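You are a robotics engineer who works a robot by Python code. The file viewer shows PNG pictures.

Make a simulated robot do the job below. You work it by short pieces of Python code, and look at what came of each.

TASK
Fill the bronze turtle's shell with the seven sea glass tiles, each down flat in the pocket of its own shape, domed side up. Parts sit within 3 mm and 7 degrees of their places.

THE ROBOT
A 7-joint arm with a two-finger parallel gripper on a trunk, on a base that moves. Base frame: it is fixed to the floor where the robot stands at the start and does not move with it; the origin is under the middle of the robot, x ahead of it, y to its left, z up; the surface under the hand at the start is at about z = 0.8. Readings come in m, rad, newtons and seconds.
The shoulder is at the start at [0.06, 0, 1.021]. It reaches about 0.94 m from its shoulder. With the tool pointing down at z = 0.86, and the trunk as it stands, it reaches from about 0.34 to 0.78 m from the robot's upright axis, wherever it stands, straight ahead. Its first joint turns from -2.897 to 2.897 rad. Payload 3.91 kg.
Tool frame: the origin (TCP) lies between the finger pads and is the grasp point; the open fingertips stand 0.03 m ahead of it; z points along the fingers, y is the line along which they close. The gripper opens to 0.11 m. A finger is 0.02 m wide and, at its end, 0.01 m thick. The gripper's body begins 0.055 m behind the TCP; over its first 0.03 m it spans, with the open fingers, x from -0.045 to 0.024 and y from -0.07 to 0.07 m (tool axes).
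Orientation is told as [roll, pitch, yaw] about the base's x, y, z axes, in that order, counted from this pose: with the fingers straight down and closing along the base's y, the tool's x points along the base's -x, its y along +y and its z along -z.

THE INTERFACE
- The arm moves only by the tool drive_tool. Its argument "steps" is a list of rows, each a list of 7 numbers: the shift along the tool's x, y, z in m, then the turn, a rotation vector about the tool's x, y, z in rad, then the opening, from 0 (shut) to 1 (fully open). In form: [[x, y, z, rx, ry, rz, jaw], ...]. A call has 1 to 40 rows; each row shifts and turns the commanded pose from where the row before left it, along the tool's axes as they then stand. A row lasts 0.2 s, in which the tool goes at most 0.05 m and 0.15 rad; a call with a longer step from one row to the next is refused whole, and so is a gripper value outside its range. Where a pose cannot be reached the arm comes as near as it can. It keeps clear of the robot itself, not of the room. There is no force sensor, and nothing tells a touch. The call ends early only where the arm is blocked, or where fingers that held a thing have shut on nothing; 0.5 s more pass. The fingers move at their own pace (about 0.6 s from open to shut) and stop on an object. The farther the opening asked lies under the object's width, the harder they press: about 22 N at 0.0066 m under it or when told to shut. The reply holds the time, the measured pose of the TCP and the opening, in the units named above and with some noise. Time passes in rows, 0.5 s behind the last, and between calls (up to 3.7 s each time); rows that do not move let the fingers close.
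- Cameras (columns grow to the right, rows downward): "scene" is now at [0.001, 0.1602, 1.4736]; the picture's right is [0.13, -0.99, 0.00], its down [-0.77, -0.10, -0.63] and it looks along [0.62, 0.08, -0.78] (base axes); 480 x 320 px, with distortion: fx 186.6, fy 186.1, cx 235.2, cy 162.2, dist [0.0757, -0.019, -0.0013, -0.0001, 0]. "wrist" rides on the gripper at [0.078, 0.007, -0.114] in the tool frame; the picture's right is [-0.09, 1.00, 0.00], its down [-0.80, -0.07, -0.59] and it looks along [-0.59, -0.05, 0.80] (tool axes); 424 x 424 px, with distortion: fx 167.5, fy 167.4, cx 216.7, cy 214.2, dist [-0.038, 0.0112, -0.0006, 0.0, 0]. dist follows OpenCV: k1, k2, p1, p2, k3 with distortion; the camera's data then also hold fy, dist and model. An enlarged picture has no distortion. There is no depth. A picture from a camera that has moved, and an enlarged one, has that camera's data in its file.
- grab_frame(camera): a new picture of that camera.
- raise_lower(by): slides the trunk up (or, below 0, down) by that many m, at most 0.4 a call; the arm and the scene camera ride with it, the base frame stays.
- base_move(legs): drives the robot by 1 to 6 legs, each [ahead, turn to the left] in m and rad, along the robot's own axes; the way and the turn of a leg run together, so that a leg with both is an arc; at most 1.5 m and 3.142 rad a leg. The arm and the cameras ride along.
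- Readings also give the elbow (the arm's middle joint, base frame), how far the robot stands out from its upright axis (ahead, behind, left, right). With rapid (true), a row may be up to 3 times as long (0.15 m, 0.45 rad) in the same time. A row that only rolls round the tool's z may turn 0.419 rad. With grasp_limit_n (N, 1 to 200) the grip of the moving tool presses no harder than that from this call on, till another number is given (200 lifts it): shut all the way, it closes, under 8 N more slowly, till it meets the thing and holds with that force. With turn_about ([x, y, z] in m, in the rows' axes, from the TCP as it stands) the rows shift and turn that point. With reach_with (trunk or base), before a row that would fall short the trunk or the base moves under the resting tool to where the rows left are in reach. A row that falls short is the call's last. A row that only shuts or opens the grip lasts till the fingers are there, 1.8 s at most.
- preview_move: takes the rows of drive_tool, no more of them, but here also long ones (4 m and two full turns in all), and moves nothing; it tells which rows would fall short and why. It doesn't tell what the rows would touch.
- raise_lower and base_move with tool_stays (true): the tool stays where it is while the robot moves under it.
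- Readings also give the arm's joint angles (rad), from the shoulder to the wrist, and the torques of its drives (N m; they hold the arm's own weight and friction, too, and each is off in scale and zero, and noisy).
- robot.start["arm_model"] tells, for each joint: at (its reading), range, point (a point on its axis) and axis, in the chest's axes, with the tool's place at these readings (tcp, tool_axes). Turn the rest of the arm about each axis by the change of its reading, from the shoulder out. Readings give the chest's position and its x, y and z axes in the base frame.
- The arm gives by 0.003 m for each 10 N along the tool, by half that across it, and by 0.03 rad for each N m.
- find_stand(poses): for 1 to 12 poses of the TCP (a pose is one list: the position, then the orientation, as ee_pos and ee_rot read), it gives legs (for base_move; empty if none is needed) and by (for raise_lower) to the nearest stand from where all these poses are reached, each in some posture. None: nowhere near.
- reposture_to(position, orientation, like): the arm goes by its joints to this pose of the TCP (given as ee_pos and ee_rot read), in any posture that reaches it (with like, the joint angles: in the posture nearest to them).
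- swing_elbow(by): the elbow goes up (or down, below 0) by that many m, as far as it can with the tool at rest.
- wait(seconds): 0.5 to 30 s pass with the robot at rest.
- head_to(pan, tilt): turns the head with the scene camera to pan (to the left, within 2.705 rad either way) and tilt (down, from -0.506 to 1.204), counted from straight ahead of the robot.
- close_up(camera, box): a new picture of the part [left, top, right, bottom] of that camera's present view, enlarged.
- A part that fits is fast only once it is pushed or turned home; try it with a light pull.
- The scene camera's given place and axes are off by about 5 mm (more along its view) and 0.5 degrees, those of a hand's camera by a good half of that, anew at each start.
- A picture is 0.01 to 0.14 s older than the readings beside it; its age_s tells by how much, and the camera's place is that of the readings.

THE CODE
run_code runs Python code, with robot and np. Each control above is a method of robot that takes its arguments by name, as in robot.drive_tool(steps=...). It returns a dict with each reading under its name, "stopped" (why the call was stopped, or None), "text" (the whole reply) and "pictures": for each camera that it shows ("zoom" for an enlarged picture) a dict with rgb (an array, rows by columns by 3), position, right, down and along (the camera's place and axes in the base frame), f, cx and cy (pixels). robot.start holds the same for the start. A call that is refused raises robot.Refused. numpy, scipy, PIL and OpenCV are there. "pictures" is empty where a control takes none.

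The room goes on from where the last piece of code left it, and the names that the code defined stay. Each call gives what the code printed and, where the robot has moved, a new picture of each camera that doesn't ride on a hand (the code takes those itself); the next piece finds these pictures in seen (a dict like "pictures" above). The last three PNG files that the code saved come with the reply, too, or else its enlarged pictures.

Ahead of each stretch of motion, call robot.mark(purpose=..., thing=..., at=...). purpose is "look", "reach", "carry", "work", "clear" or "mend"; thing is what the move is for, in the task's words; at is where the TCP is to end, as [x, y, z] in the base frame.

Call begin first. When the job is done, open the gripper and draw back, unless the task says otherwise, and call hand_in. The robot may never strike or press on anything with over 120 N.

Request:
begin()

```text
The code runs in /workdir/runs/start0.
time: 0.0
ee_pos: [0.2711, 0.3102, 1.1436]
ee_rot: [-0.001, -0.001, 0.0]
opening: 0.1101
joint angles: [-0.983, -0.028, -0.012, 1.861, 0.0, 1.309, 0.972]
joint torques: [0.43, -8.03, -0.18, -7.73, 0.07, 0.04, 0.05]
elbow: [0.0736, 0.0193, 1.4008]
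trunk travel left (down, up): [-0.466, 0.144]
robot x, y, heading: [-0.0037, -0.0017, -0.002]
stands out: [0.325, 0.25, 0.38, 0.258]
chest position: [0.0003, 0.0004, 1.0206]
chest axes: [[1.0, 0.0, 0.0], [0.0, 1.0, -0.0002], [0.0, 0.0002, 1.0]]
head pan, tilt: [0.127, 0.894]
at 0 s; pictures: scene
```

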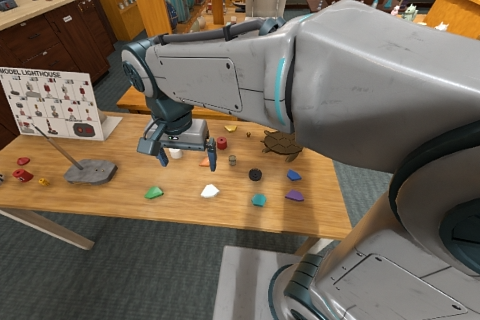

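```python
from PIL import Image
import cv2, json
print(robot.start.keys())
print(robot.start['arm_model'])
print(robot.start['text'])
def save(p,name,scale=1):
    im=Image.fromarray(np.asarray(p['rgb']).astype(np.uint8))
    if scale!=1: im=im.resize((int(im.width*scale),int(im.height*scale)),Image.BICUBIC)
    im.save(name)
z=robot.close_up(camera='scene',box=[130,100,330,230])
print(z['text'])
p=z['pictures']['zoom']; print({k:v for k,v in p.items() if k!='rgb'}, p['rgb'].shape)
save(p,'z1.png')
w=robot.grab_frame(camera='wrist')
p=w['pictures']['wrist']; print({k:v for k,v in p.items() if k!='rgb'})
save(p,'w1.png',2)
```

```text
dict_keys(['stopped', 'text', 'time', 'ee_pos', 'ee_rot', 'opening', 'joint angles', 'joint torques', 'elbow', 'trunk travel left (down, up)', 'robot x, y, heading', 'stands out', 'chest position', 'chest axes', 'head pan, tilt', 'pictures', 'arm_model'])
{'at': [-0.98314, -0.02845, -0.01134, 1.86, -0.00035, 1.30987, 0.9718], 'range': [[-2.86234, 2.86234], [-1.46608, 2.05949], [-2.56563, 2.56563], [0.03491, 2.56563], [-2.86234, 2.86234], [-2.00713, 2.00713], [-3.00197, 3.00197]], 'point': [[0.06, -0.0001, -0.1599], [0.06, -0.0002, 0.0001], [0.0582, -0.0029, 0.114], [0.0753, 0.022, 0.381], [0.1418, 0.1194, 0.3886], [0.2715, 0.3094, 0.3273], [0.2715, 0.3094, 0.2573]], 'axis': [[0.0, 0.0002, -1.0], [-0.8323, 0.5544, 0.0001], [-0.0157, -0.0238, 0.9996], [-0.8259, 0.5638, 0.0004], [0.5446, 0.7981, -0.2578], [-0.826, 0.5637, 0.0], [0.0001, 0.0001, -1.0]], 'slides': [False, False, False, False, False, False, False], 'tcp': [0.2715, 0.3094, 0.1223], 'tool_axes': [[-1.0, -0.0001, -0.0001], [-0.0001, 1.0, 0.0001], [0.0001, 0.0001, -1.0]]}
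time: 0.0
ee_pos: [0.2711, 0.3102, 1.1436]
ee_rot: [-0.001, -0.001, 0.0]
opening: 0.1101
joint angles: [-0.983, -0.028, -0.012, 1.861, 0.0, 1.309, 0.972]
joint torques: [0.43, -8.03, -0.18, -7.73, 0.07, 0.04, 0.05]
elbow: [0.0736, 0.0193, 1.4008]
trunk travel left (down, up): [-0.466, 0.144]
robot x, y, heading: [-0.0037, -0.0017, -0.002]
stands out: [0.325, 0.25, 0.38, 0.258]
chest position: [0.0003, 0.0004, 1.0206]
chest axes: [[1.0, 0.0, 0.0], [0.0, 1.0, -0.0002], [0.0, 0.0002, 1.0]]
head pan, tilt: [0.127, 0.894]
2.45 times; it has an f, cx and cy of its own
{'position': array([1.0000e-03, 1.6020e-01, 1.4736e+00]), 'right': array([ 1.273e-01, -9.919e-01,  2.000e-04]), 'down': array([-0.7728, -0.0993, -0.6268]), 'along': array([ 0.6218,  0.0797, -0.7791]), 'f': 456.6, 'cx': 251.9, 'cy': 152.9, 'age_s': 0.034} (320, 480, 3)
{'position': array([0.1925, 0.318 , 1.2576]), 'right': array([ 0.0881,  0.9961, -0.    ]), 'down': array([ 0.8006, -0.0709,  0.5949]), 'along': array([ 0.5925, -0.0524, -0.8039]), 'f': 167.5, 'cx': 216.7, 'cy': 214.2, 'fy': 167.4, 'dist': array([-0.038 ,  0.0112, -0.0006,  0.    ,  0.    ]), 'model': 'radial', 'age_s': 0.05}
at 0 s; pictures: z1.png, w1.png
```

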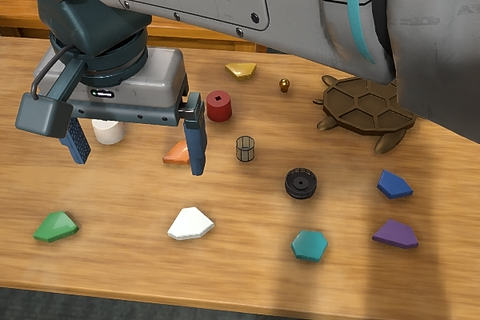

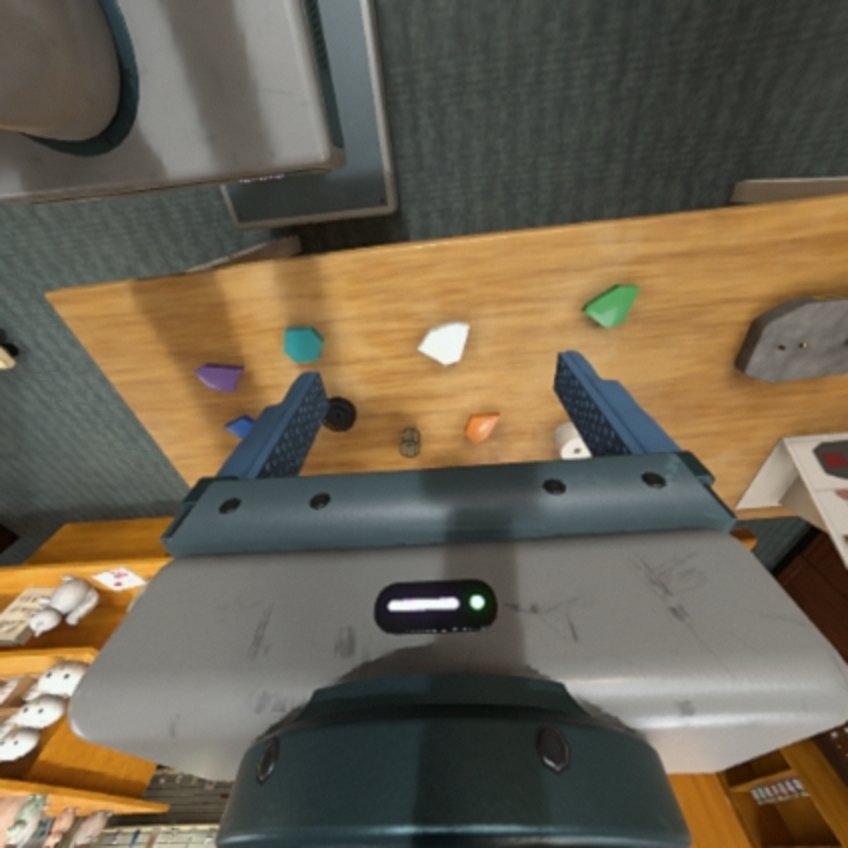

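```python
def zoom(cam,cx,cy,w,h=None):
    if h is None: h = w*2/3 if cam=='scene' else w
    z=robot.close_up(camera=cam,box=[cx-w/2,cy-h/2,cx+w/2,cy+h/2])
    return z['pictures']['zoom']
def info(p): return {k:v for k,v in p.items() if k!='rgb'}
S0={}
S0['turtle']=zoom('scene',282,145,78)
S0['a']=zoom('scene',277,187,78)
S0['b']=zoom('scene',182,185,84)
S0['c']=zoom('scene',220,145,78)
for k in ['turtle','a','c']:
    save(S0[k],k+'.png',2); print(info(S0[k]))
```

```text
{'position': array([1.0000e-03, 1.6020e-01, 1.4736e+00]), 'right': array([ 1.273e-01, -9.919e-01,  2.000e-04]), 'down': array([-0.7728, -0.0993, -0.6268]), 'along': array([ 0.6218,  0.0797, -0.7791]), 'f': 1151.0, 'cx': -44.8, 'cy': 265.7, 'age_s': 0.034}
{'position': array([1.0000e-03, 1.6020e-01, 1.4736e+00]), 'right': array([ 1.273e-01, -9.919e-01,  2.000e-04]), 'down': array([-0.7728, -0.0993, -0.6268]), 'along': array([ 0.6218,  0.0797, -0.7791]), 'f': 1151.0, 'cx': -14.6, 'cy': 7.1, 'age_s': 0.034}
{'position': array([1.0000e-03, 1.6020e-01, 1.4736e+00]), 'right': array([ 1.273e-01, -9.919e-01,  2.000e-04]), 'down': array([-0.7728, -0.0993, -0.6268]), 'along': array([ 0.6218,  0.0797, -0.7791]), 'f': 1151.0, 'cx': 332.5, 'cy': 265.7, 'age_s': 0.034}
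at 0 s; pictures: turtle.png, a.png, c.png
```

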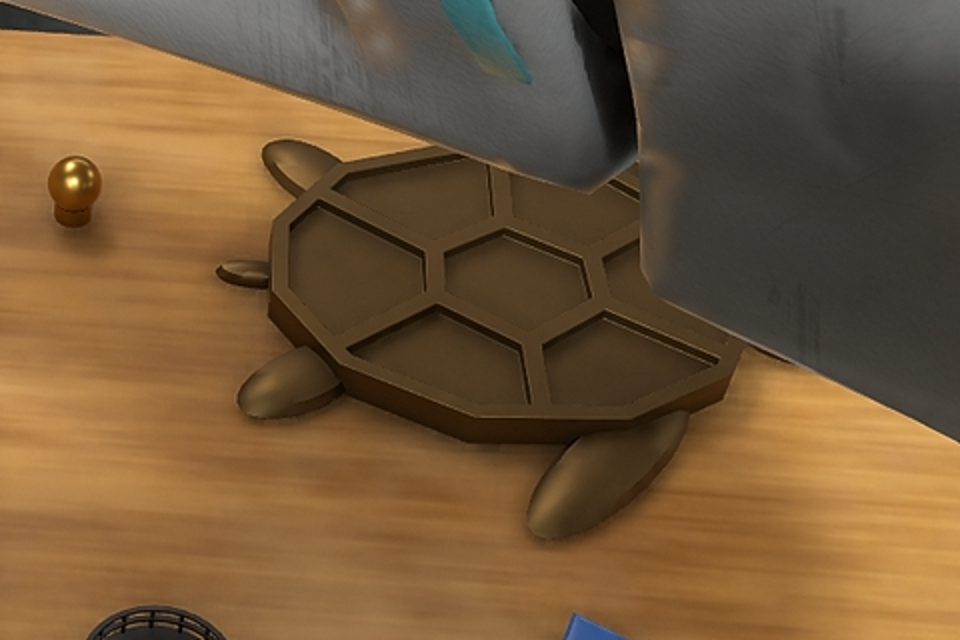

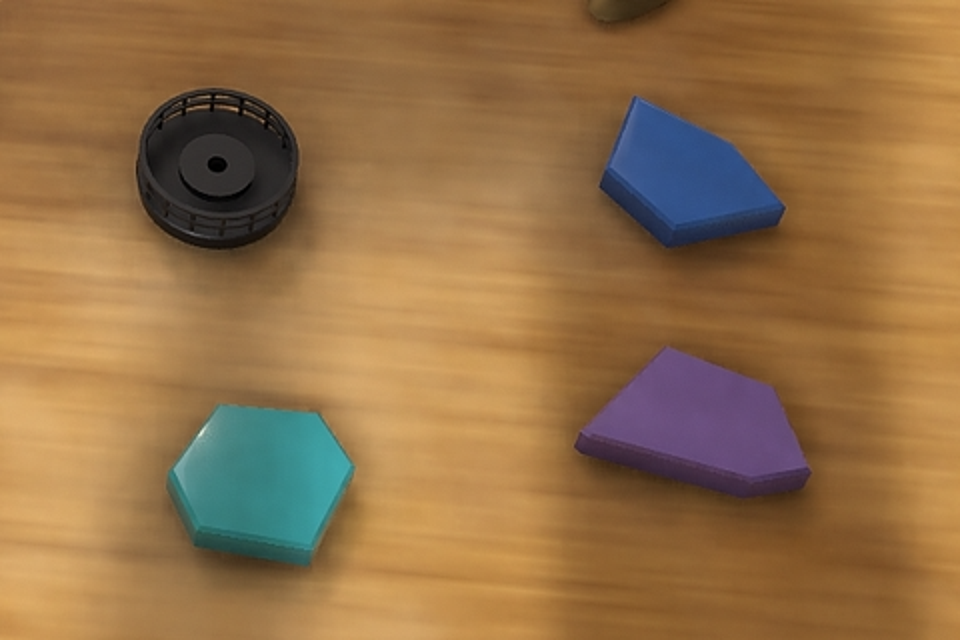

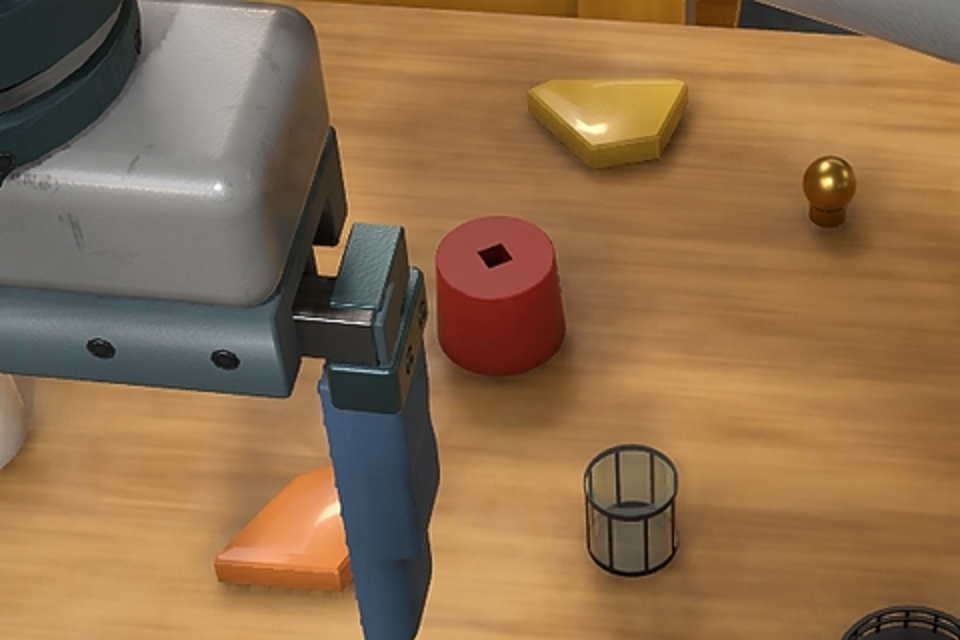

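```python
save(S0['b'],'b.png',2); print(info(S0['b']))
W0={}
W0['a']=zoom('wrist',135,190,90)
W0['b']=zoom('wrist',232,192,80)
W0['g']=zoom('wrist',305,153,70)
for k in ['a','b']:
    save(W0[k],'w'+k+'.png',2); print(info(W0[k]))
```

```text
{'position': array([1.0000e-03, 1.6020e-01, 1.4736e+00]), 'right': array([ 1.273e-01, -9.919e-01,  2.000e-04]), 'down': array([-0.7728, -0.0993, -0.6268]), 'along': array([ 0.6218,  0.0797, -0.7791]), 'f': 1067.8, 'cx': 539.2, 'cy': 29.7, 'age_s': 0.034}
{'position': array([0.1925, 0.318 , 1.2576]), 'right': array([ 0.0881,  0.9961, -0.    ]), 'down': array([ 0.8006, -0.0709,  0.5949]), 'along': array([ 0.5925, -0.0524, -0.8039]), 'f': 765.4, 'cx': 592.1, 'cy': 325.0, 'age_s': 0.05}
{'position': array([0.1925, 0.318 , 1.2576]), 'right': array([ 0.0881,  0.9961, -0.    ]), 'down': array([ 0.8006, -0.0709,  0.5949]), 'along': array([ 0.5925, -0.0524, -0.8039]), 'f': 880.5, 'cx': 130.7, 'cy': 329.7, 'age_s': 0.05}
at 0 s; pictures: b.png, wa.png, wb.png
```

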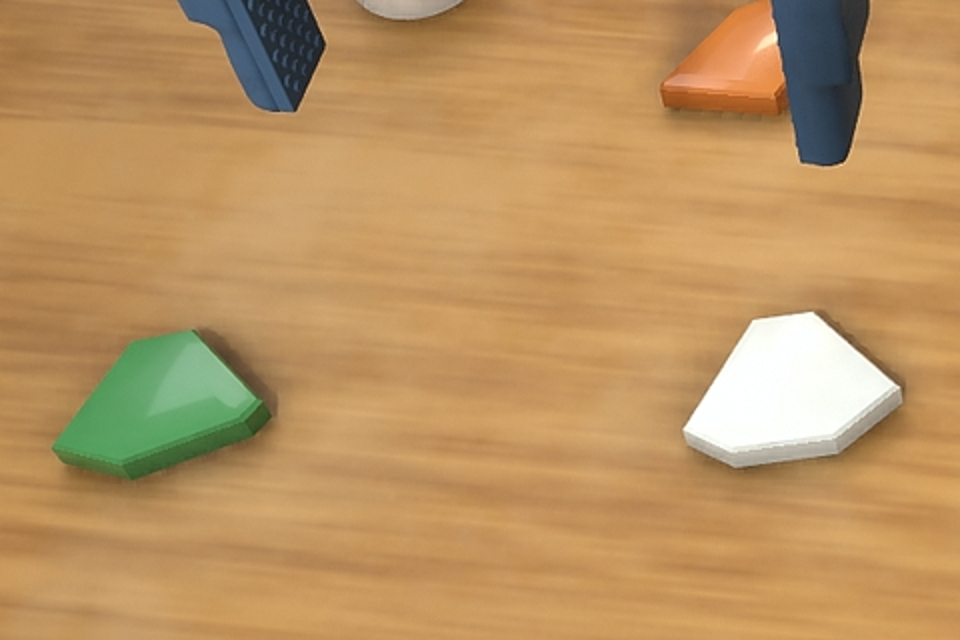

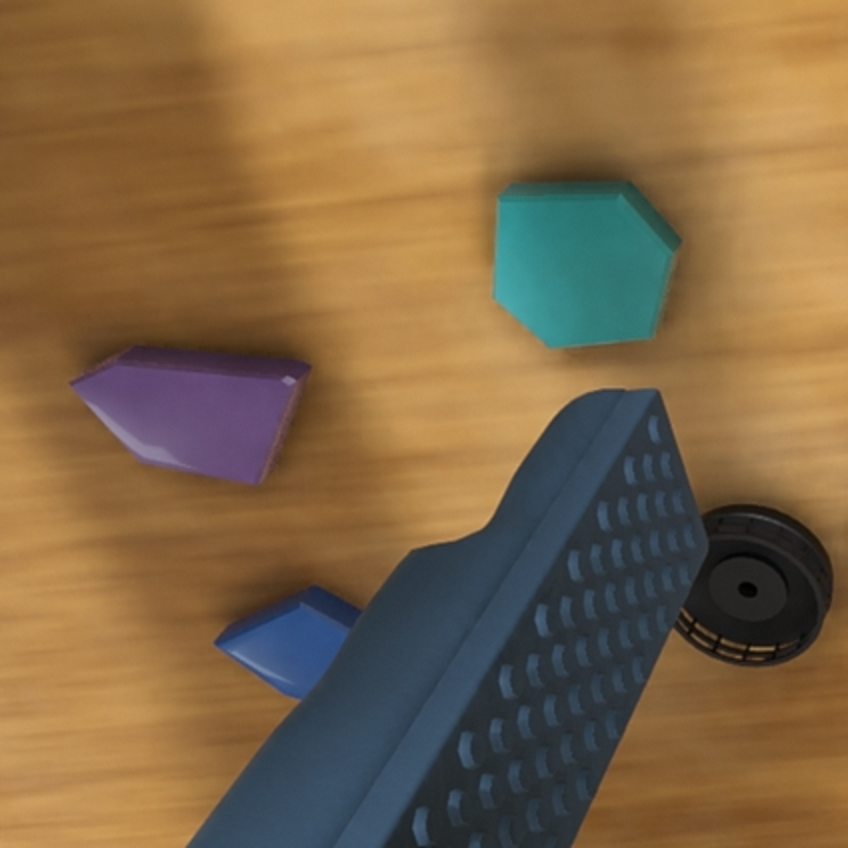

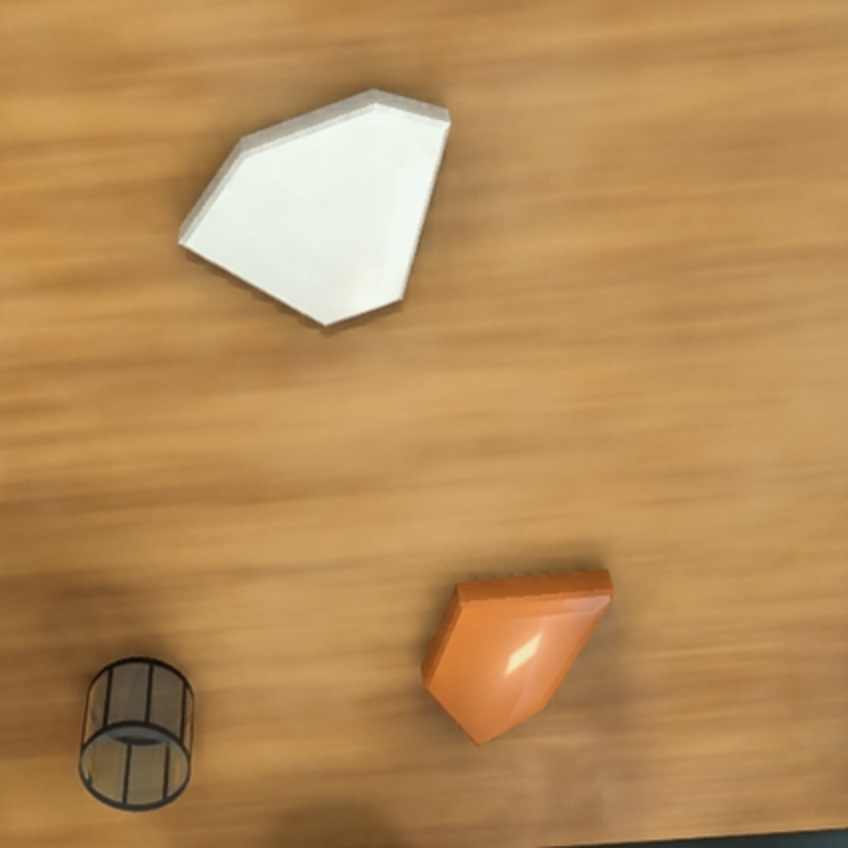

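```python
def Rcam(p): return np.array([p['right'],p['down'],p['along']],float).T
def ray(p,u,v):
    if 'dist' in p:
        K=np.array([[p['f'],0,p['cx']],[0,p['fy'],p['cy']],[0,0,1]])
        x,y=cv2.undistortPoints(np.array([[[u,v]]],float),K,np.array(p['dist'],float))[0,0]
    else:
        x,y=(u-p['cx'])/p['f'],(v-p['cy'])/p['f']
    d=Rcam(p)@np.array([x,y,1.]); return np.array(p['position'],float),d/np.linalg.norm(d)
def onz(p,u,v,z):
    o,d=ray(p,u,v); return o+d*(z-o[2])/d[2]
def proj(p,X):
    X=np.atleast_2d(np.array(X,float)); c=(X-p['position'])@np.linalg.inv(Rcam(p)).T
    if 'dist' in p:
        K=np.array([[p['f'],0,p['cx']],[0,p['fy'],p['cy']],[0,0,1]])
        return cv2.projectPoints(c,np.zeros(3),np.zeros(3),K,np.array(p['dist'],float))[0][:,0]
    return np.c_[c[:,0]/c[:,2]*p['f']+p['cx'],c[:,1]/c[:,2]*p['f']+p['cy']]
def tri(rs):
    A=np.zeros((3,3));b=np.zeros(3)
    for o,d in rs:
        M=np.eye(3)-np.outer(d,d);A+=M;b+=M@o
    X=np.linalg.solve(A,b)
    return X,[np.linalg.norm(np.cross(X-o,d)) for o,d in rs]
h=lambda U,V,s=2:((U+.5)/s-.5,(V+.5)/s-.5)
np.set_printoptions(precision=4,suppress=True)
prs=[('white b',S0['b'],(737,467),W0['b'],(373,89)),('white b',S0['b'],(839,453),W0['b'],(241,138)),('white b',S0['b'],(688,446),W0['b'],(448,109)),
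('white t',S0['b'],(683,430),W0['b'],(450,123)),('white t',S0['b'],(753,320),W0['b'],(402,298)),('white t',S0['b'],(813,312),W0['b'],(326,324)),('white t',S0['b'],(901,387),W0['b'],(179,243)),
('teal b',S0['a'],(195,546),W0['a'],(630,181)),('teal b',S0['a'],(309,565),W0['a'],(511,184)),('teal t',S0['a'],(219,405),W0['a'],(655,339)),('teal t',S0['a'],(319,411),W0['a'],(552,348)),
('purple b',S0['a'],(575,449),W0['a'],(311,364)),('purple t',S0['a'],(667,347),W0['a'],(262,485)),('black',S0['a'],(217,164),W0['a'],(747,589)),
('orange b',S0['b'],(664,107),W0['b'],(608,569))]
for n,p,a,q,b in prs:
    print(n,*tri([ray(p,*h(*a)),ray(q,*h(*b))]))
print('turtle',onz(S0['turtle'],*h(517,280),0.82))
print('yellow',onz(S0['c'],*h(610,115),0.81))
print('green',onz(S0['b'],*h(160,400),0.81))
print('blue',onz(S0['a'],*h(690,170),0.81))
```

```text
white b [0.3616 0.3346 0.7599] [np.float64(8.284774881284054e-05), np.float64(8.284774881295996e-05)]
white b [0.3696 0.2967 0.766 ] [np.float64(0.0005907937100432336), np.float64(0.0005907937100431669)]
white b [0.3711 0.3563 0.754 ] [np.float64(0.0001789846044104342), np.float64(0.0001789846044105142)]
white t [0.3698 0.3557 0.7688] [np.float64(0.0002478936865906776), np.float64(0.00024789368659063694)]
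white t [0.4214 0.3404 0.7679] [np.float64(0.0011164684160490505), np.float64(0.0011164684160491975)]
white t [0.4256 0.3172 0.7722] [np.float64(0.001319151147152595), np.float64(0.0013191511471526516)]
white t [0.3938 0.2767 0.7782] [np.float64(0.0011315690305580218), np.float64(0.0011315690305579366)]
teal b [0.3431 0.1301 0.7827] [np.float64(0.0011459717951752995), np.float64(0.0011459717951752535)]
teal b [0.3402 0.0933 0.7844] [np.float64(0.0010861076734890805), np.float64(0.0010861076734890883)]
teal t [0.3921 0.1258 0.7907] [np.float64(0.0018107599808567937), np.float64(0.0018107599808567475)]
teal t [0.3906 0.0931 0.7958] [np.float64(0.0012738980587824978), np.float64(0.0012738980587825124)]
purple b [0.3919 0.0075 0.7883] [np.float64(0.001706619520102134), np.float64(0.0017066195201021932)]
purple t [ 0.4303 -0.0229  0.7971] [np.float64(0.0021158861802693077), np.float64(0.0021158861802690874)]
black [0.4874 0.1328 0.7967] [np.float64(0.002580444888529159), np.float64(0.00258044488852904)]
orange b [0.5403 0.4094 0.7415] [np.float64(0.003183664728845486), np.float64(0.0031836647288456393)]
turtle [0.6817 0.0033 0.82  ]
yellow [0.7574 0.2814 0.81  ]
green [0.3362 0.5306 0.81  ]
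blue [ 0.4934 -0.031   0.81  ]
at 0 s; pictures: none, as the robot has not moved
```

```python
def rect(p,x0,y0,size,z,res=0.00025):
    # top view: up = +x, left = +y
    n=int(round(size/res))
    ii,jj=np.mgrid[0:n,0:n]
    X=np.c_[(x0+size/2-(ii.ravel()+.5)*res),(y0+size/2-(jj.ravel()+.5)*res),np.full(n*n,z)]
    uv=proj(p,X).astype(np.float32)
    return cv2.remap(np.asarray(p['rgb']).astype(np.uint8),uv[:,0].reshape(n,n),uv[:,1].reshape(n,n),cv2.INTER_CUBIC)
def desc(P):
    P=np.array(P)[:,:2]; n=len(P)
    e=np.roll(P,-1,0)-P
    L=np.linalg.norm(e,axis=1)*1000
    a=np.degrees(np.arctan2(e[:,1],e[:,0]))
    ang=180-np.abs((a-np.roll(a,1)+180)%360-180)
    return 'c=%s L=%s ang=%s dir=%s'%(P.mean(0),np.round(L,1),np.round(ang),np.round(a))
zt=0.79
T0={'blue':(S0['a'],[(636,97),(605,169),(672,229),(785,207),(734,143)]),
'purple':(S0['a'],[(667,347),(579,433),(750,479),(811,470),(773,385)]),
'teal':(S0['a'],[(219,405),(168,472),(195,531),(313,548),(355,467),(319,411)]),
'white':(S0['b'],[(753,320),(683,430),(733,453),(836,439),(901,387),(813,312)]),
'green':(S0['b'],[(131,342),(52,447),(123,464),(263,402),(192,330)]),
'yellow':(S0['c'],[(547,80),(528,93),(590,151),(659,141),(689,83)])}
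for k,(p,pts) in T0.items():
    print(k,desc([onz(p,*h(*a),zt+0.008) for a in pts]))
print('orange',desc([onz(W0['b'],*h(*a),zt+0.008) for a in [(613,594),(460,603),(423,683),(478,745),(545,709)]]))
P0={'centre':[(504,228),(444,252),(443,292),(528,332),(592,298),(583,262)],
'tail':[(319,199),(289,226),(286,287),(334,336),(426,290),(425,251)],
'nearL':[(438,304),(345,349),(477,404),(531,404),(524,345)],
'nearR':[(606,310),(542,345),(548,404),(628,404),(720,363)]}
for k,pts in P0.items():
    print(k,desc([onz(S0['turtle'],*h(*a),zt+0.016) for a in pts]))
Image.fromarray(rect(S0['turtle'],0.70,0.0,0.25,zt+0.016)).save('r.png')
```

```text
blue c=[ 0.5029 -0.0331] L=[36.3 31.9 42.7 30.3 37.8] ang=[ 85. 116. 114.  79. 147.] dir=[ 160. -136.  -70.   31.   64.]
purple c=[ 0.4005 -0.0361] L=[47.8 55.3 20.8 31.9 35.7] ang=[113.  60. 153.  89. 124.] dir=[ 140. -100.  -74.   17.   73.]
teal c=[0.3633 0.1115] L=[30.6 22.1 37.6 32.8 22.7 33. ] ang=[123. 124. 119. 111. 125. 119.] dir=[ 151. -153.  -92.  -22.   33.   93.]
white c=[0.3754 0.3145] L=[50.2 20.9 36.5 30.5 46.8 22.2] ang=[123.  92. 145. 145.  87. 128.] dir=[ 163. -109.  -74.  -39.   54.  106.]
green c=[0.3434 0.5406] L=[46.  27.9 50.  45.  21.7] ang=[124.  84. 136.  72. 124.] dir=[167. -97. -53.  55. 111.]
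yellow c=[0.7745 0.2875] L=[12.  47.6 30.7 40.8 63.5] ang=[131. 101. 114. 121.  73.] dir=[ 145. -136.  -71.  -12.   95.]
orange c=[0.5415 0.3661] L=[48.2 33.4 32.9 26.1 49.2] ang=[ 66. 112. 125.  91. 146.] dir=[-91. -22.  32. 121. 155.]
centre c=[0.698  0.0004] L=[30.6 23.4 38.1 34.8 20.7 35.5] ang=[118. 127. 117. 111. 124. 124.] dir=[ 125.  178. -119.  -50.    7.   63.]
tail c=[0.6966 0.0691] L=[21.7 36.  32.  47.9 22.7 50.9] ang=[ 93. 147. 141.  88. 130. 121.] dir=[ 146.  180. -142.  -50.    0.   60.]
nearL c=[0.648  0.0229] L=[47.6 56.3 21.  31.7 38.5] ang=[112.  63. 149.  95. 122.] dir=[ 129. -114.  -83.    3.   61.]
nearR c=[ 0.6531 -0.0344] L=[35.  31.7 31.2 46.1 49.2] ang=[110. 129.  84. 152.  65.] dir=[ 131. -178.  -83.  -54.   61.]
at 0 s; pictures: r.png
```

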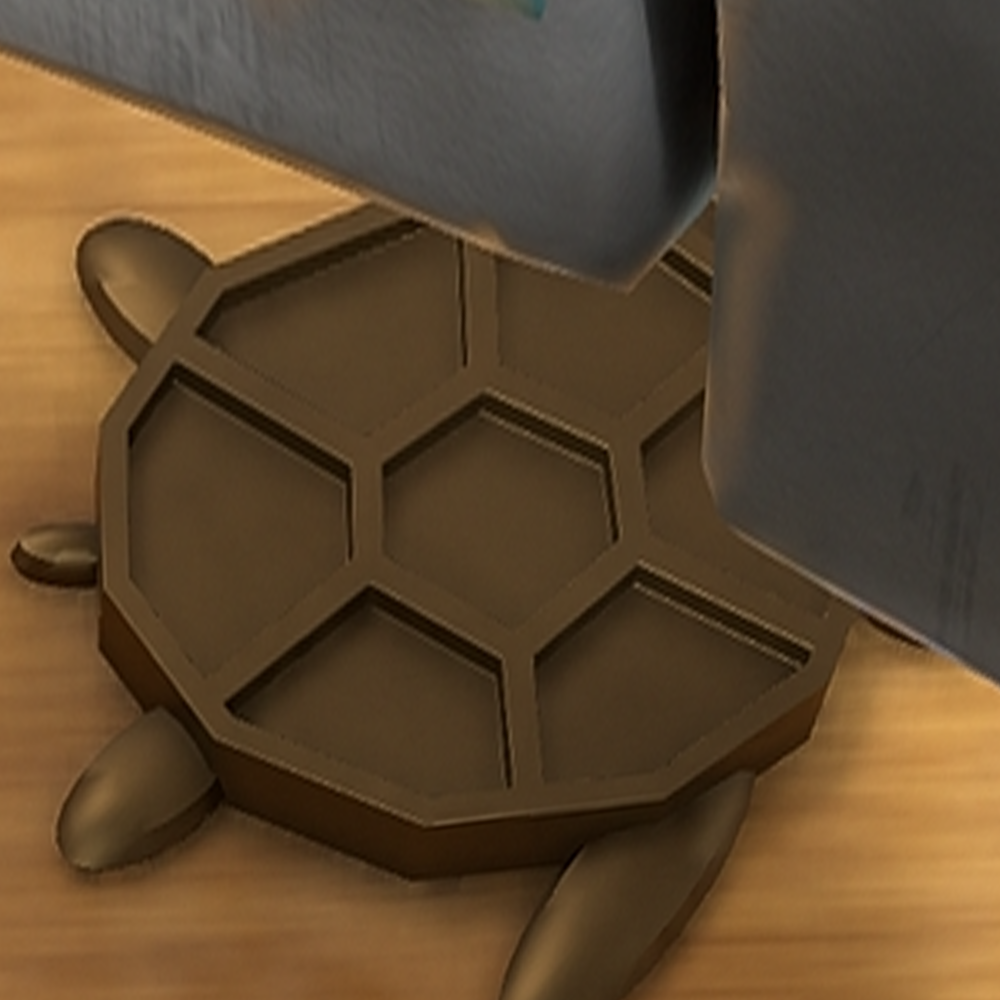

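```python
from scipy.spatial.transform import Rotation as Rot
sc=robot.grab_frame(camera='scene')['pictures']['scene']; wr=robot.grab_frame(camera='wrist')['pictures']['wrist']
S0['full']=sc; W0['full']=wr
print('table edge',onz(sc,353,240,0.79),onz(sc,100,215,0.79),onz(wr,*h(46,293),0.79),onz(wr,*h(800,201),0.79))
print('leg foot',onz(wr,*h(298,246),0))
for z in (0.1,0.2,0.3,0.4):
    print(z,'base corner',onz(wr,*h(397,210),z),onz(wr,*h(237,226),z),'plate',onz(wr,*h(343,165),z+.3),onz(sc,224,246,z+.3))
d=np.radians
poses=[[0.40,-0.036,0.82,0,0,d(76)],[0.54,0.366,0.82,0,0,d(-23)],[0.375,0.315,0.82,0,0,d(106)],[0.343,0.54,0.82,0,0,d(-69)],[0.775,0.288,0.82,0,0,d(-78)],[0.775,0.288,0.92,0,0,d(-78)],[0.363,0.111,0.82,0,0,d(30)],[0.363,0.111,0.92,0,0,d(30)],
[0.653,-0.034,0.83,0,0,d(128)],[0.755,0.03,0.83,0,0,d(-62)],[0.75,-0.03,0.9,0,0,d(63)],[0.40,-0.036,0.94,0,0,d(76)]]
print(robot.find_stand(poses=poses))
save(sc,'s.png',2)
```

```text
table edge [ 0.2569 -0.2145  0.79  ] [0.2314 0.6963 0.79  ] [ 0.2602 -0.2212  0.79  ] [0.2423 0.7472 0.79  ]
leg foot [ 0.3173 -0.1516  0.    ]
0.1 base corner [0.2427 0.2053 0.1   ] [ 0.2362 -0.2813  0.1   ] plate [0.1417 0.1365 0.4   ] [0.2757 0.2559 0.4   ]
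0.2 base corner [0.2383 0.215  0.2   ] [ 0.2324 -0.2295  0.2   ] plate [0.1476 0.1577 0.5   ] [0.2501 0.247  0.5   ]
0.3 base corner [0.234  0.2247 0.3   ] [ 0.2286 -0.1778  0.3   ] plate [0.1536 0.1789 0.6   ] [0.2245 0.2381 0.6   ]
0.4 base corner [0.2297 0.2345 0.4   ] [ 0.2248 -0.126   0.4   ] plate [0.1595 0.2    0.7   ] [0.1989 0.2291 0.7   ]
{'stopped': None, 'text': 'legs: [[0.0, 0.588], [0.2704, 0.0], [0.0, -0.588]]\nby: -0.3', 'legs': [[0.0, 0.588], [0.2704, 0.0], [0.0, -0.588]], 'by': -0.3, 'pictures': {}}
at 0 s; pictures: scene, s.png
```

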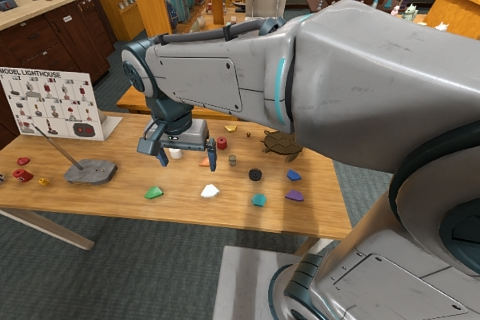

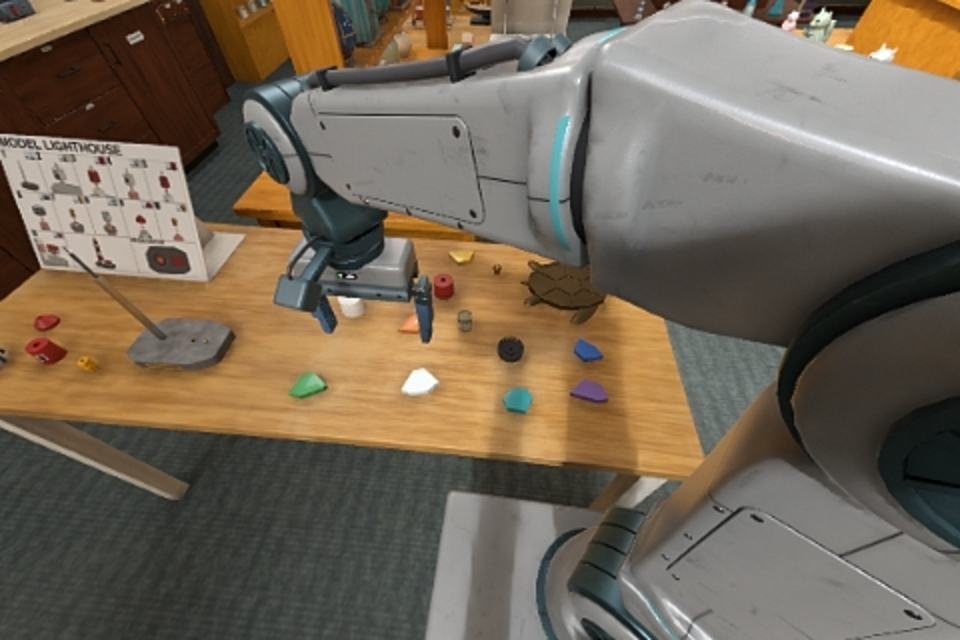

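```python
R0=np.diag([-1.,1,-1])
def Rof(rpy): return Rot.from_euler('xyz',rpy).as_matrix()@R0
def rpyof(R): return Rot.from_matrix(R@R0.T).as_euler('xyz')
def rowto(p0,Ra,p1,Rb,jaw):
    return list(Ra.T@(np.array(p1)-p0))+list(Rot.from_matrix(Ra.T@Rb).as_rotvec())+[jaw]
cur_p=np.array(robot.start['ee_pos']);cur_R=Rof(robot.start['ee_rot'])
for P in poses+[[0.74,0.275,0.82,0,0,d(-78)],[0.725,0.288,0.82,0,0,d(-78)],[0.735,0.288,0.82,0,0,d(-78)]]:
    r=robot.preview_move(steps=[rowto(cur_p,cur_R,P[:3],Rof(P[3:]),1)])
    print(np.round(P,3),r['text'])
W0['leg']=zoom('wrist',150,110,110); save(W0['leg'],'leg.png',2)
S0['leg']=zoom('scene',280,260,130); save(S0['leg'],'leg2.png',2)
```

```text
[ 0.4   -0.036  0.82   0.     0.     1.326] every row is in reach
[ 0.54   0.366  0.82   0.     0.    -0.401] every row is in reach
[0.375 0.315 0.82  0.    0.    1.85 ] every row is in reach
[ 0.343  0.54   0.82   0.     0.    -1.204] every row is in reach
[ 0.775  0.288  0.82   0.     0.    -1.361] would fall short: row 1 (row 1: the arm is stretched; short by 0.049 m and 0.105 rad; no clear posture reaches the last pose from here; it does with the base 0.1 m ahead and 0.0 to the left; it does with the tool turned by [0.105, -0.506, 0.0] rad about the base axes; with reach_with the robot looks for a place from which the rows are in reach)
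[ 0.775  0.288  0.92   0.     0.    -1.361] would fall short: row 1 (row 1: the arm is stretched; short by 0.057 m and 0.14 rad; no clear posture reaches the last pose from here; it does with the base 0.2 m ahead and 0.0 to the left; it does with the tool turned by [0.105, -0.506, 0.0] rad about the base axes; with reach_with the robot looks for a place from which the rows are in reach)
[0.363 0.111 0.82  0.    0.    0.524] every row is in reach
[0.363 0.111 0.92  0.    0.    0.524] every row is in reach
[ 0.653 -0.034  0.83   0.     0.     2.234] every row is in reach
[ 0.755  0.03   0.83   0.     0.    -1.082] every row is in reach
[ 0.75 -0.03  0.9   0.    0.    1.1 ] every row is in reach
[ 0.4   -0.036  0.94   0.     0.     1.326] every row is in reach
[ 0.74   0.275  0.82   0.     0.    -1.361] every row is in reach
[ 0.725  0.288  0.82   0.     0.    -1.361] every row is in reach
[ 0.735  0.288  0.82   0.     0.    -1.361] every row is in reach
at 0 s; pictures: scene, leg.png, leg2.png
```

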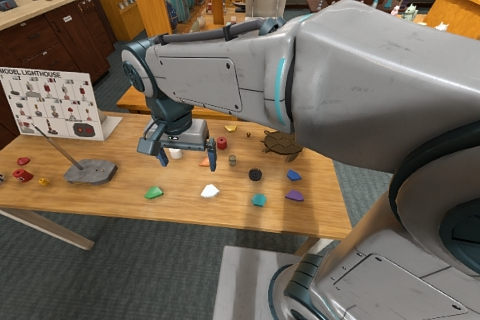

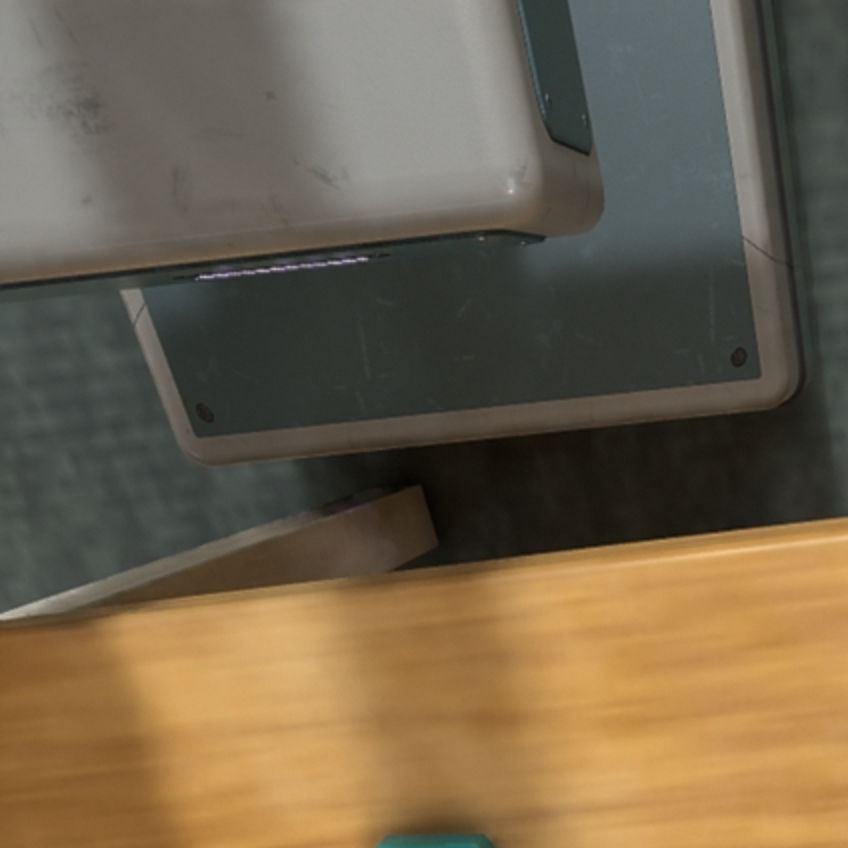

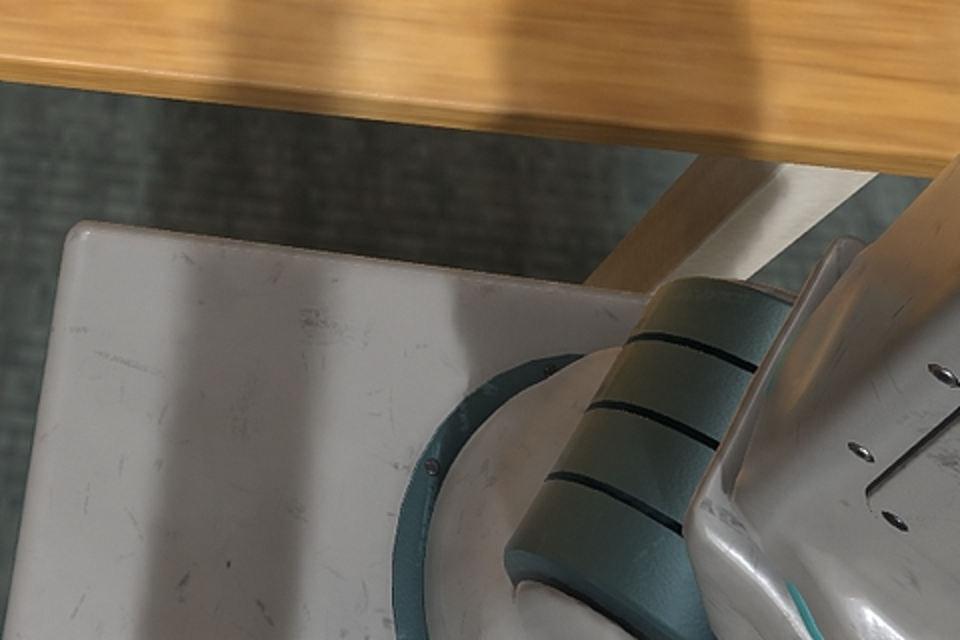

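```python
L=W0['leg']
print('leg foot',onz(L,*h(420,485),0),onz(L,*h(438,545),0))
print('leg near-left edge at z', [onz(L,*h(330,515),z) for z in (0.1,0.2)])
print('plate corner',tri([ray(L,*h(520,195)),ray(S0['leg'],*h(78,232))]))
for z in (0.2,0.25,0.3): print(z,onz(L,*h(795,405),z),onz(L,*h(200,464),z))
print('plate front',onz(L,*h(540,240),0.72),onz(L,*h(520,228),0.79))
for x in (0.735,0.74,0.745,0.75):
  for z in (0.82,0.88,0.92):
    r=robot.preview_move(steps=[rowto(cur_p,cur_R,[x,0.288,z],Rof([0,0,d(-78)]),1)]); print(x,z,r['text'][:110])
```

```text
leg foot [ 0.2855 -0.1421  0.    ] [ 0.3327 -0.1416  0.    ]
leg near-left edge at z [array([ 0.2924, -0.1863,  0.1   ]), array([ 0.2837, -0.1427,  0.2   ])]
plate corner (array([0.162 , 0.2127, 0.8397]), [np.float64(0.0003892468138974648), np.float64(0.0003892468138974262)])
0.2 [0.2459 0.2154 0.2   ] [ 0.2434 -0.2254  0.2   ]
0.25 [0.2434 0.2202 0.25  ] [ 0.241  -0.1997  0.25  ]
0.3 [0.2409 0.2251 0.3   ] [ 0.2386 -0.1741  0.3   ]
plate front [0.1652 0.1863 0.72  ] [0.1655 0.1983 0.79  ]
0.735 0.82 every row is in reach
0.735 0.88 every row is in reach
0.735 0.92 would fall short: row 1 (row 1: the arm is stretched; short by 0.008 m and 0.017 rad; the last pose is in reac
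0.74 0.82 would fall short: row 1 (row 1: the arm is stretched; short by 0.006 m and 0.017 rad; no clear posture reaches
0.74 0.88 would fall short: row 1 (row 1: the arm is stretched; short by 0.009 m and 0.017 rad; no clear posture reaches
0.74 0.92 would fall short: row 1 (row 1: the arm is stretched; short by 0.015 m and 0.035 rad; no clear posture reaches
0.745 0.82 would fall short: row 1 (row 1: the arm is stretched; short by 0.012 m and 0.035 rad; no clear posture reaches
0.745 0.88 would fall short: row 1 (row 1: the arm is stretched; short by 0.014 m and 0.035 rad; no clear posture reaches
0.745 0.92 would fall short: row 1 (row 1: the arm is stretched; short by 0.021 m and 0.052 rad; no clear posture reaches
0.75 0.82 would fall short: row 1 (row 1: the arm is stretched; short by 0.018 m and 0.035 rad; no clear posture reaches
0.75 0.88 would fall short: row 1 (row 1: the arm is stretched; short by 0.021 m and 0.052 rad; no clear posture reaches
0.75 0.92 would fall short: row 1 (row 1: the arm is stretched; short by 0.027 m and 0.07 rad; no clear posture reaches
at 0 s; pictures: scene
```

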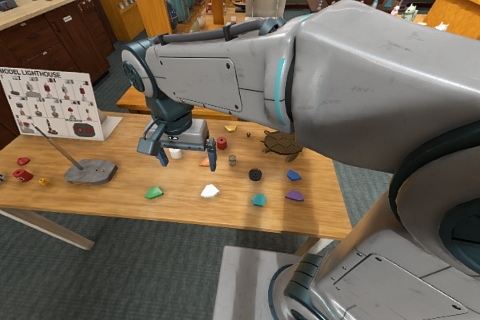

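```python
W0['fl']=zoom('wrist',152,200,70); W0['fr']=zoom('wrist',292,190,70)
save(W0['fl'],'fl.png',2);save(W0['fr'],'fr.png',2)
S0['f']=zoom('scene',188,152,78); save(S0['f'],'sf.png',2)
for k,s in (('fl',-1),('fr',1)):
    pts=np.array([[x,s*y,0.03] for x in (-.01,.01) for y in (0.055,0.065)])
    print(k,pts,proj(W0[k],cur_p+pts@cur_R.T)*2)
print(robot.grab_frame(camera='wrist').keys())
```

```text
fl [[-0.01  -0.055  0.03 ]
 [-0.01  -0.065  0.03 ]
 [ 0.01  -0.055  0.03 ]
 [ 0.01  -0.065  0.03 ]] [[565.3547 476.845 ]
 [452.1289 485.4542]
 [496.3209 268.5066]
 [374.9513 278.4232]]
fr [[-0.01   0.055  0.03 ]
 [-0.01   0.065  0.03 ]
 [ 0.01   0.055  0.03 ]
 [ 0.01   0.065  0.03 ]] [[176.4531 499.2912]
 [297.5844 490.0809]
 [204.0147 277.0486]
 [334.5803 266.3806]]
dict_keys(['stopped', 'text', 'taken', 'pictures'])
at 0 s; pictures: fl.png, fr.png, sf.png
```

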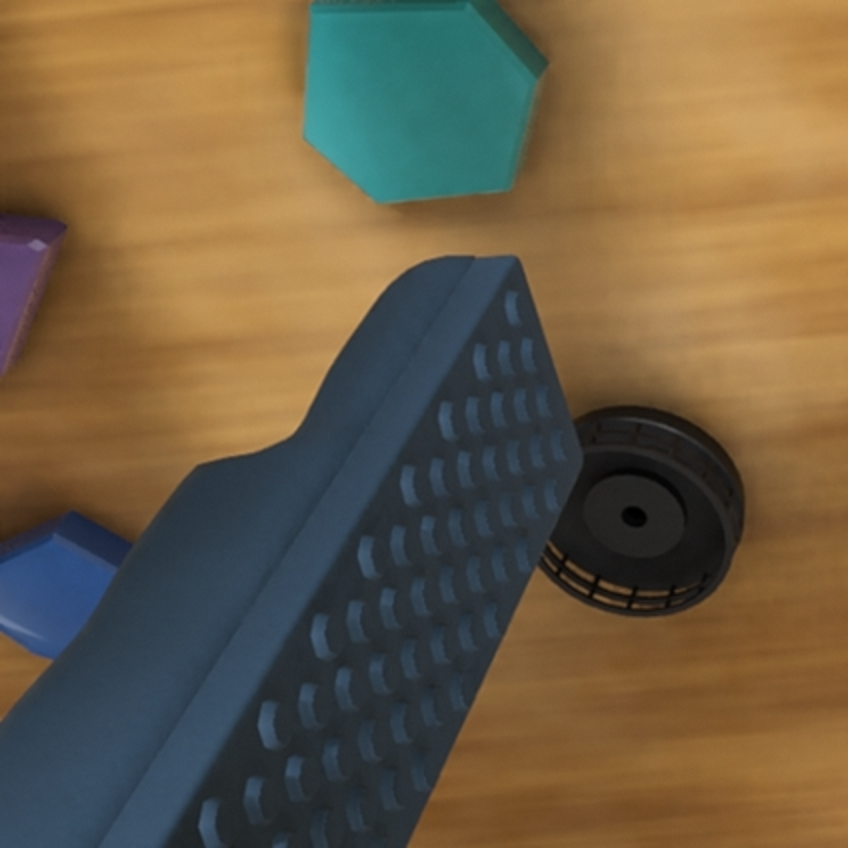

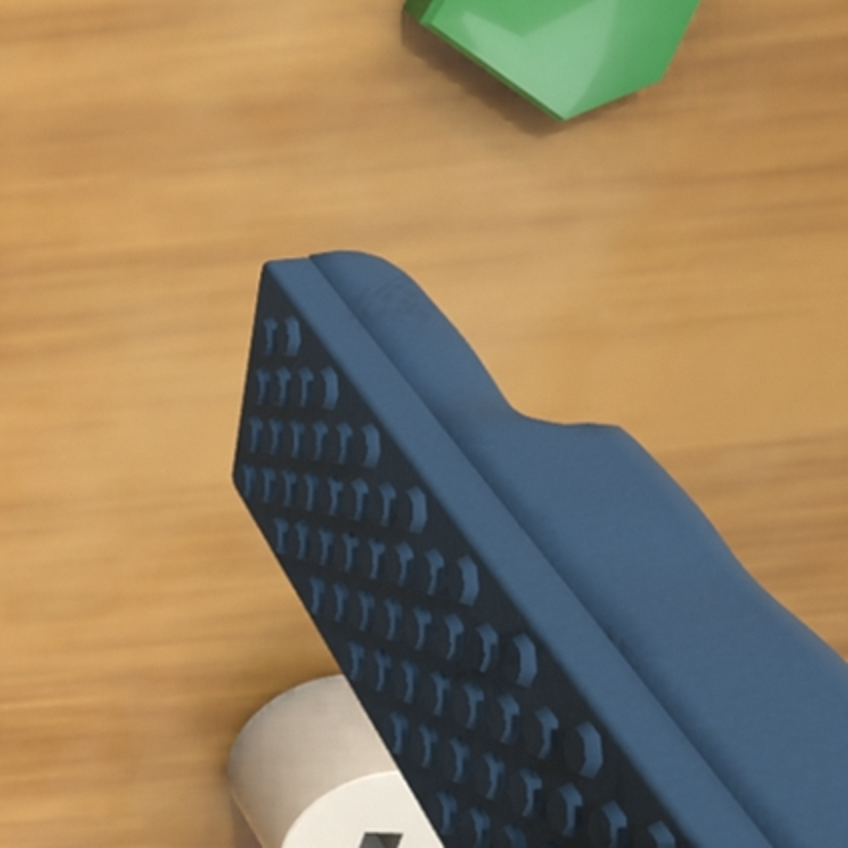

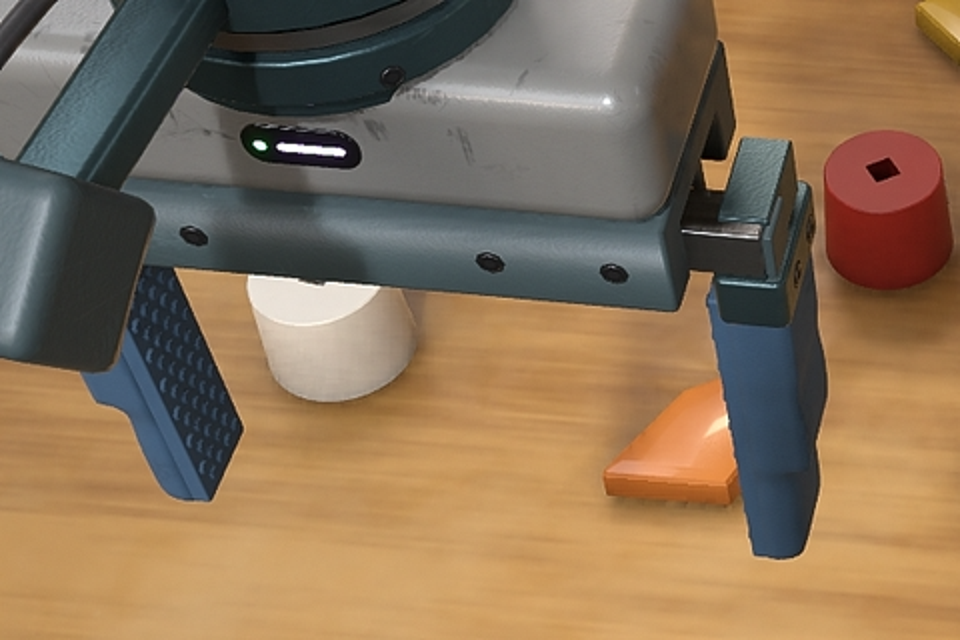

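```python
LOG=[]
st={'p':np.array([0.2714,0.3098,1.1432]),'R':R0.copy(),'jaw':1.0,'last':robot.start}
def Ryaw(deg): return Rof([0,0,np.radians(deg)])
def yawof(R): return np.degrees(rpyof(R)[2])
def plan(pts,dyaw=0,R1=None,jaw=None,v=0.042,w=0.13,blend=0.04,rotspan=(0,1),jawspan=(0,0.8),nmin=3):
    """pts: via points (last = goal). dyaw: turn about base z in deg. returns rows"""
    P=[st['p']]+[np.array(q,float) for q in pts]
    dense=[P[0]]
    for i in range(1,len(P)-1):
        a,b,c=P[i-1],P[i],P[i+1]
        la,lc=np.linalg.norm(b-a),np.linalg.norm(c-b)
        ra=min(blend,la*(0.7 if i==1 else .5));rc=min(blend,lc*(0.7 if i==len(P)-2 else .5))
        A=b+(a-b)/la*ra;C=b+(c-b)/lc*rc
        for t in np.linspace(0,1,15): dense.append((1-t)**2*A+2*t*(1-t)*b+t*t*C)
    dense.append(P[-1]);dense=np.array(dense)
    s=np.r_[0,np.cumsum(np.linalg.norm(np.diff(dense,axis=0),axis=1))];Lt=max(s[-1],1e-9)
    Ra=st['R'];Rz=lambda f:Rot.from_rotvec([0,0,np.radians(dyaw)*f]).as_matrix()
    res=np.zeros(3) if R1 is None else Rot.from_matrix((Rz(1)@Ra).T@R1).as_rotvec()
    j0=st['jaw'];j1=j0 if jaw is None else jaw
    for n in range(nmin,80):
        k=np.arange(n)+.5;wt=np.minimum(1,np.minimum(k,n-k)/2.8+0.05);u=np.r_[0,np.cumsum(wt)]/wt.sum()
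        pos=np.c_[[np.interp(u*Lt,s,dense[:,i]) for i in range(3)]].T
        fr=np.clip((u-rotspan[0])/(rotspan[1]-rotspan[0]),0,1)
        fj=np.clip((u-jawspan[0])/(jawspan[1]-jawspan[0]),0,1)
        Rs=[Rz(f)@Ra@Rot.from_rotvec(res*f).as_matrix() for f in fr]
        rows=np.array([rowto(pos[i],Rs[i],pos[i+1],Rs[i+1],j0+(j1-j0)*fj[i+1]) for i in range(n)])
        if np.linalg.norm(rows[:,:3],axis=1).max()<=v and np.linalg.norm(rows[:,3:6],axis=1).max()<=w: break
    return rows,pos[-1],Rs[-1],j1
def run(pl,**kw):
    rows,p,R,j=pl
    r=robot.drive_tool(steps=rows.tolist(),**kw)
    st.update(p=p,R=R,jaw=j,last=r);LOG.append((p,R,j,r))
    print(len(rows),'rows; stopped',r['stopped'],'t',r['time'],'cmd',p,np.degrees(rpyof(R)).round(2),'meas',r['ee_pos'],np.degrees(r['ee_rot']).round(2),'open',r['opening'])
    return r
def go(pts,yaw=None,dyaw=None,R1=None,jaw=None,kw={},check=True,**k):
    if yaw is not None:
        if dyaw is None: dyaw=yaw-yawof(st['R'])
        if R1 is None: R1=Ryaw(yaw)
    pl=plan(pts,dyaw or 0,R1,jaw,**k)
    if check:
        t=robot.preview_move(steps=pl[0].tolist())['text']
        if 'every row is in reach' not in t: print('NOT RUN:',t); return None
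    return run(pl,**kw)
W0['white']=zoom('wrist',223,171,70); W0['orange']=zoom('wrist',241,205,70)
VIEWS={'S0':(robot.start,S0),'W0':(robot.start,W0)}
robot.mark(purpose='reach',thing='white sea glass tile',at=[0.378,0.314,0.825])
r=go([[0.378,0.314,0.96],[0.378,0.314,0.895]],yaw=106,jaw=0.75,blend=0.08)
print(r['text'],r['pictures'].keys())
W1={'full':robot.grab_frame(camera='wrist')['pictures']['wrist']}; save(W1['full'],'w.png',2)
```

```text
17 rows; stopped None t 3.9 cmd [0.378 0.314 0.895] [  0.   0. 106.] meas [0.3786, 0.3145, 0.8952] [  0.06  -0.23 106.05] open 0.0838
time: 3.9
ee_pos: [0.3786, 0.3145, 0.8952]
ee_rot: [0.001, -0.004, 1.851]
opening: 0.0838
joint angles: [-0.689, 0.447, 0.106, 2.016, -0.068, 0.682, -1.014]
joint torques: [0.67, -14.77, 0.52, -6.18, 0.13, 0.09, 0.01]
elbow: [0.2116, 0.1286, 1.3444]
joints allow a turn about the tool's z of: [5.061, -2.967]
trunk travel left (down, up): [-0.466, 0.144]
robot x, y, heading: [-0.0037, -0.0017, -0.002]
stands out: [0.439, 0.25, 0.374, 0.258]
chest position: [0.0003, 0.0004, 1.0204]
chest axes: [[1.0, 0.0, 0.0], [0.0, 1.0, -0.0001], [0.0, 0.0001, 1.0]]
head pan, tilt: [0.127, 0.894] dict_keys([])
at 4 s; pictures: scene, w.png
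```

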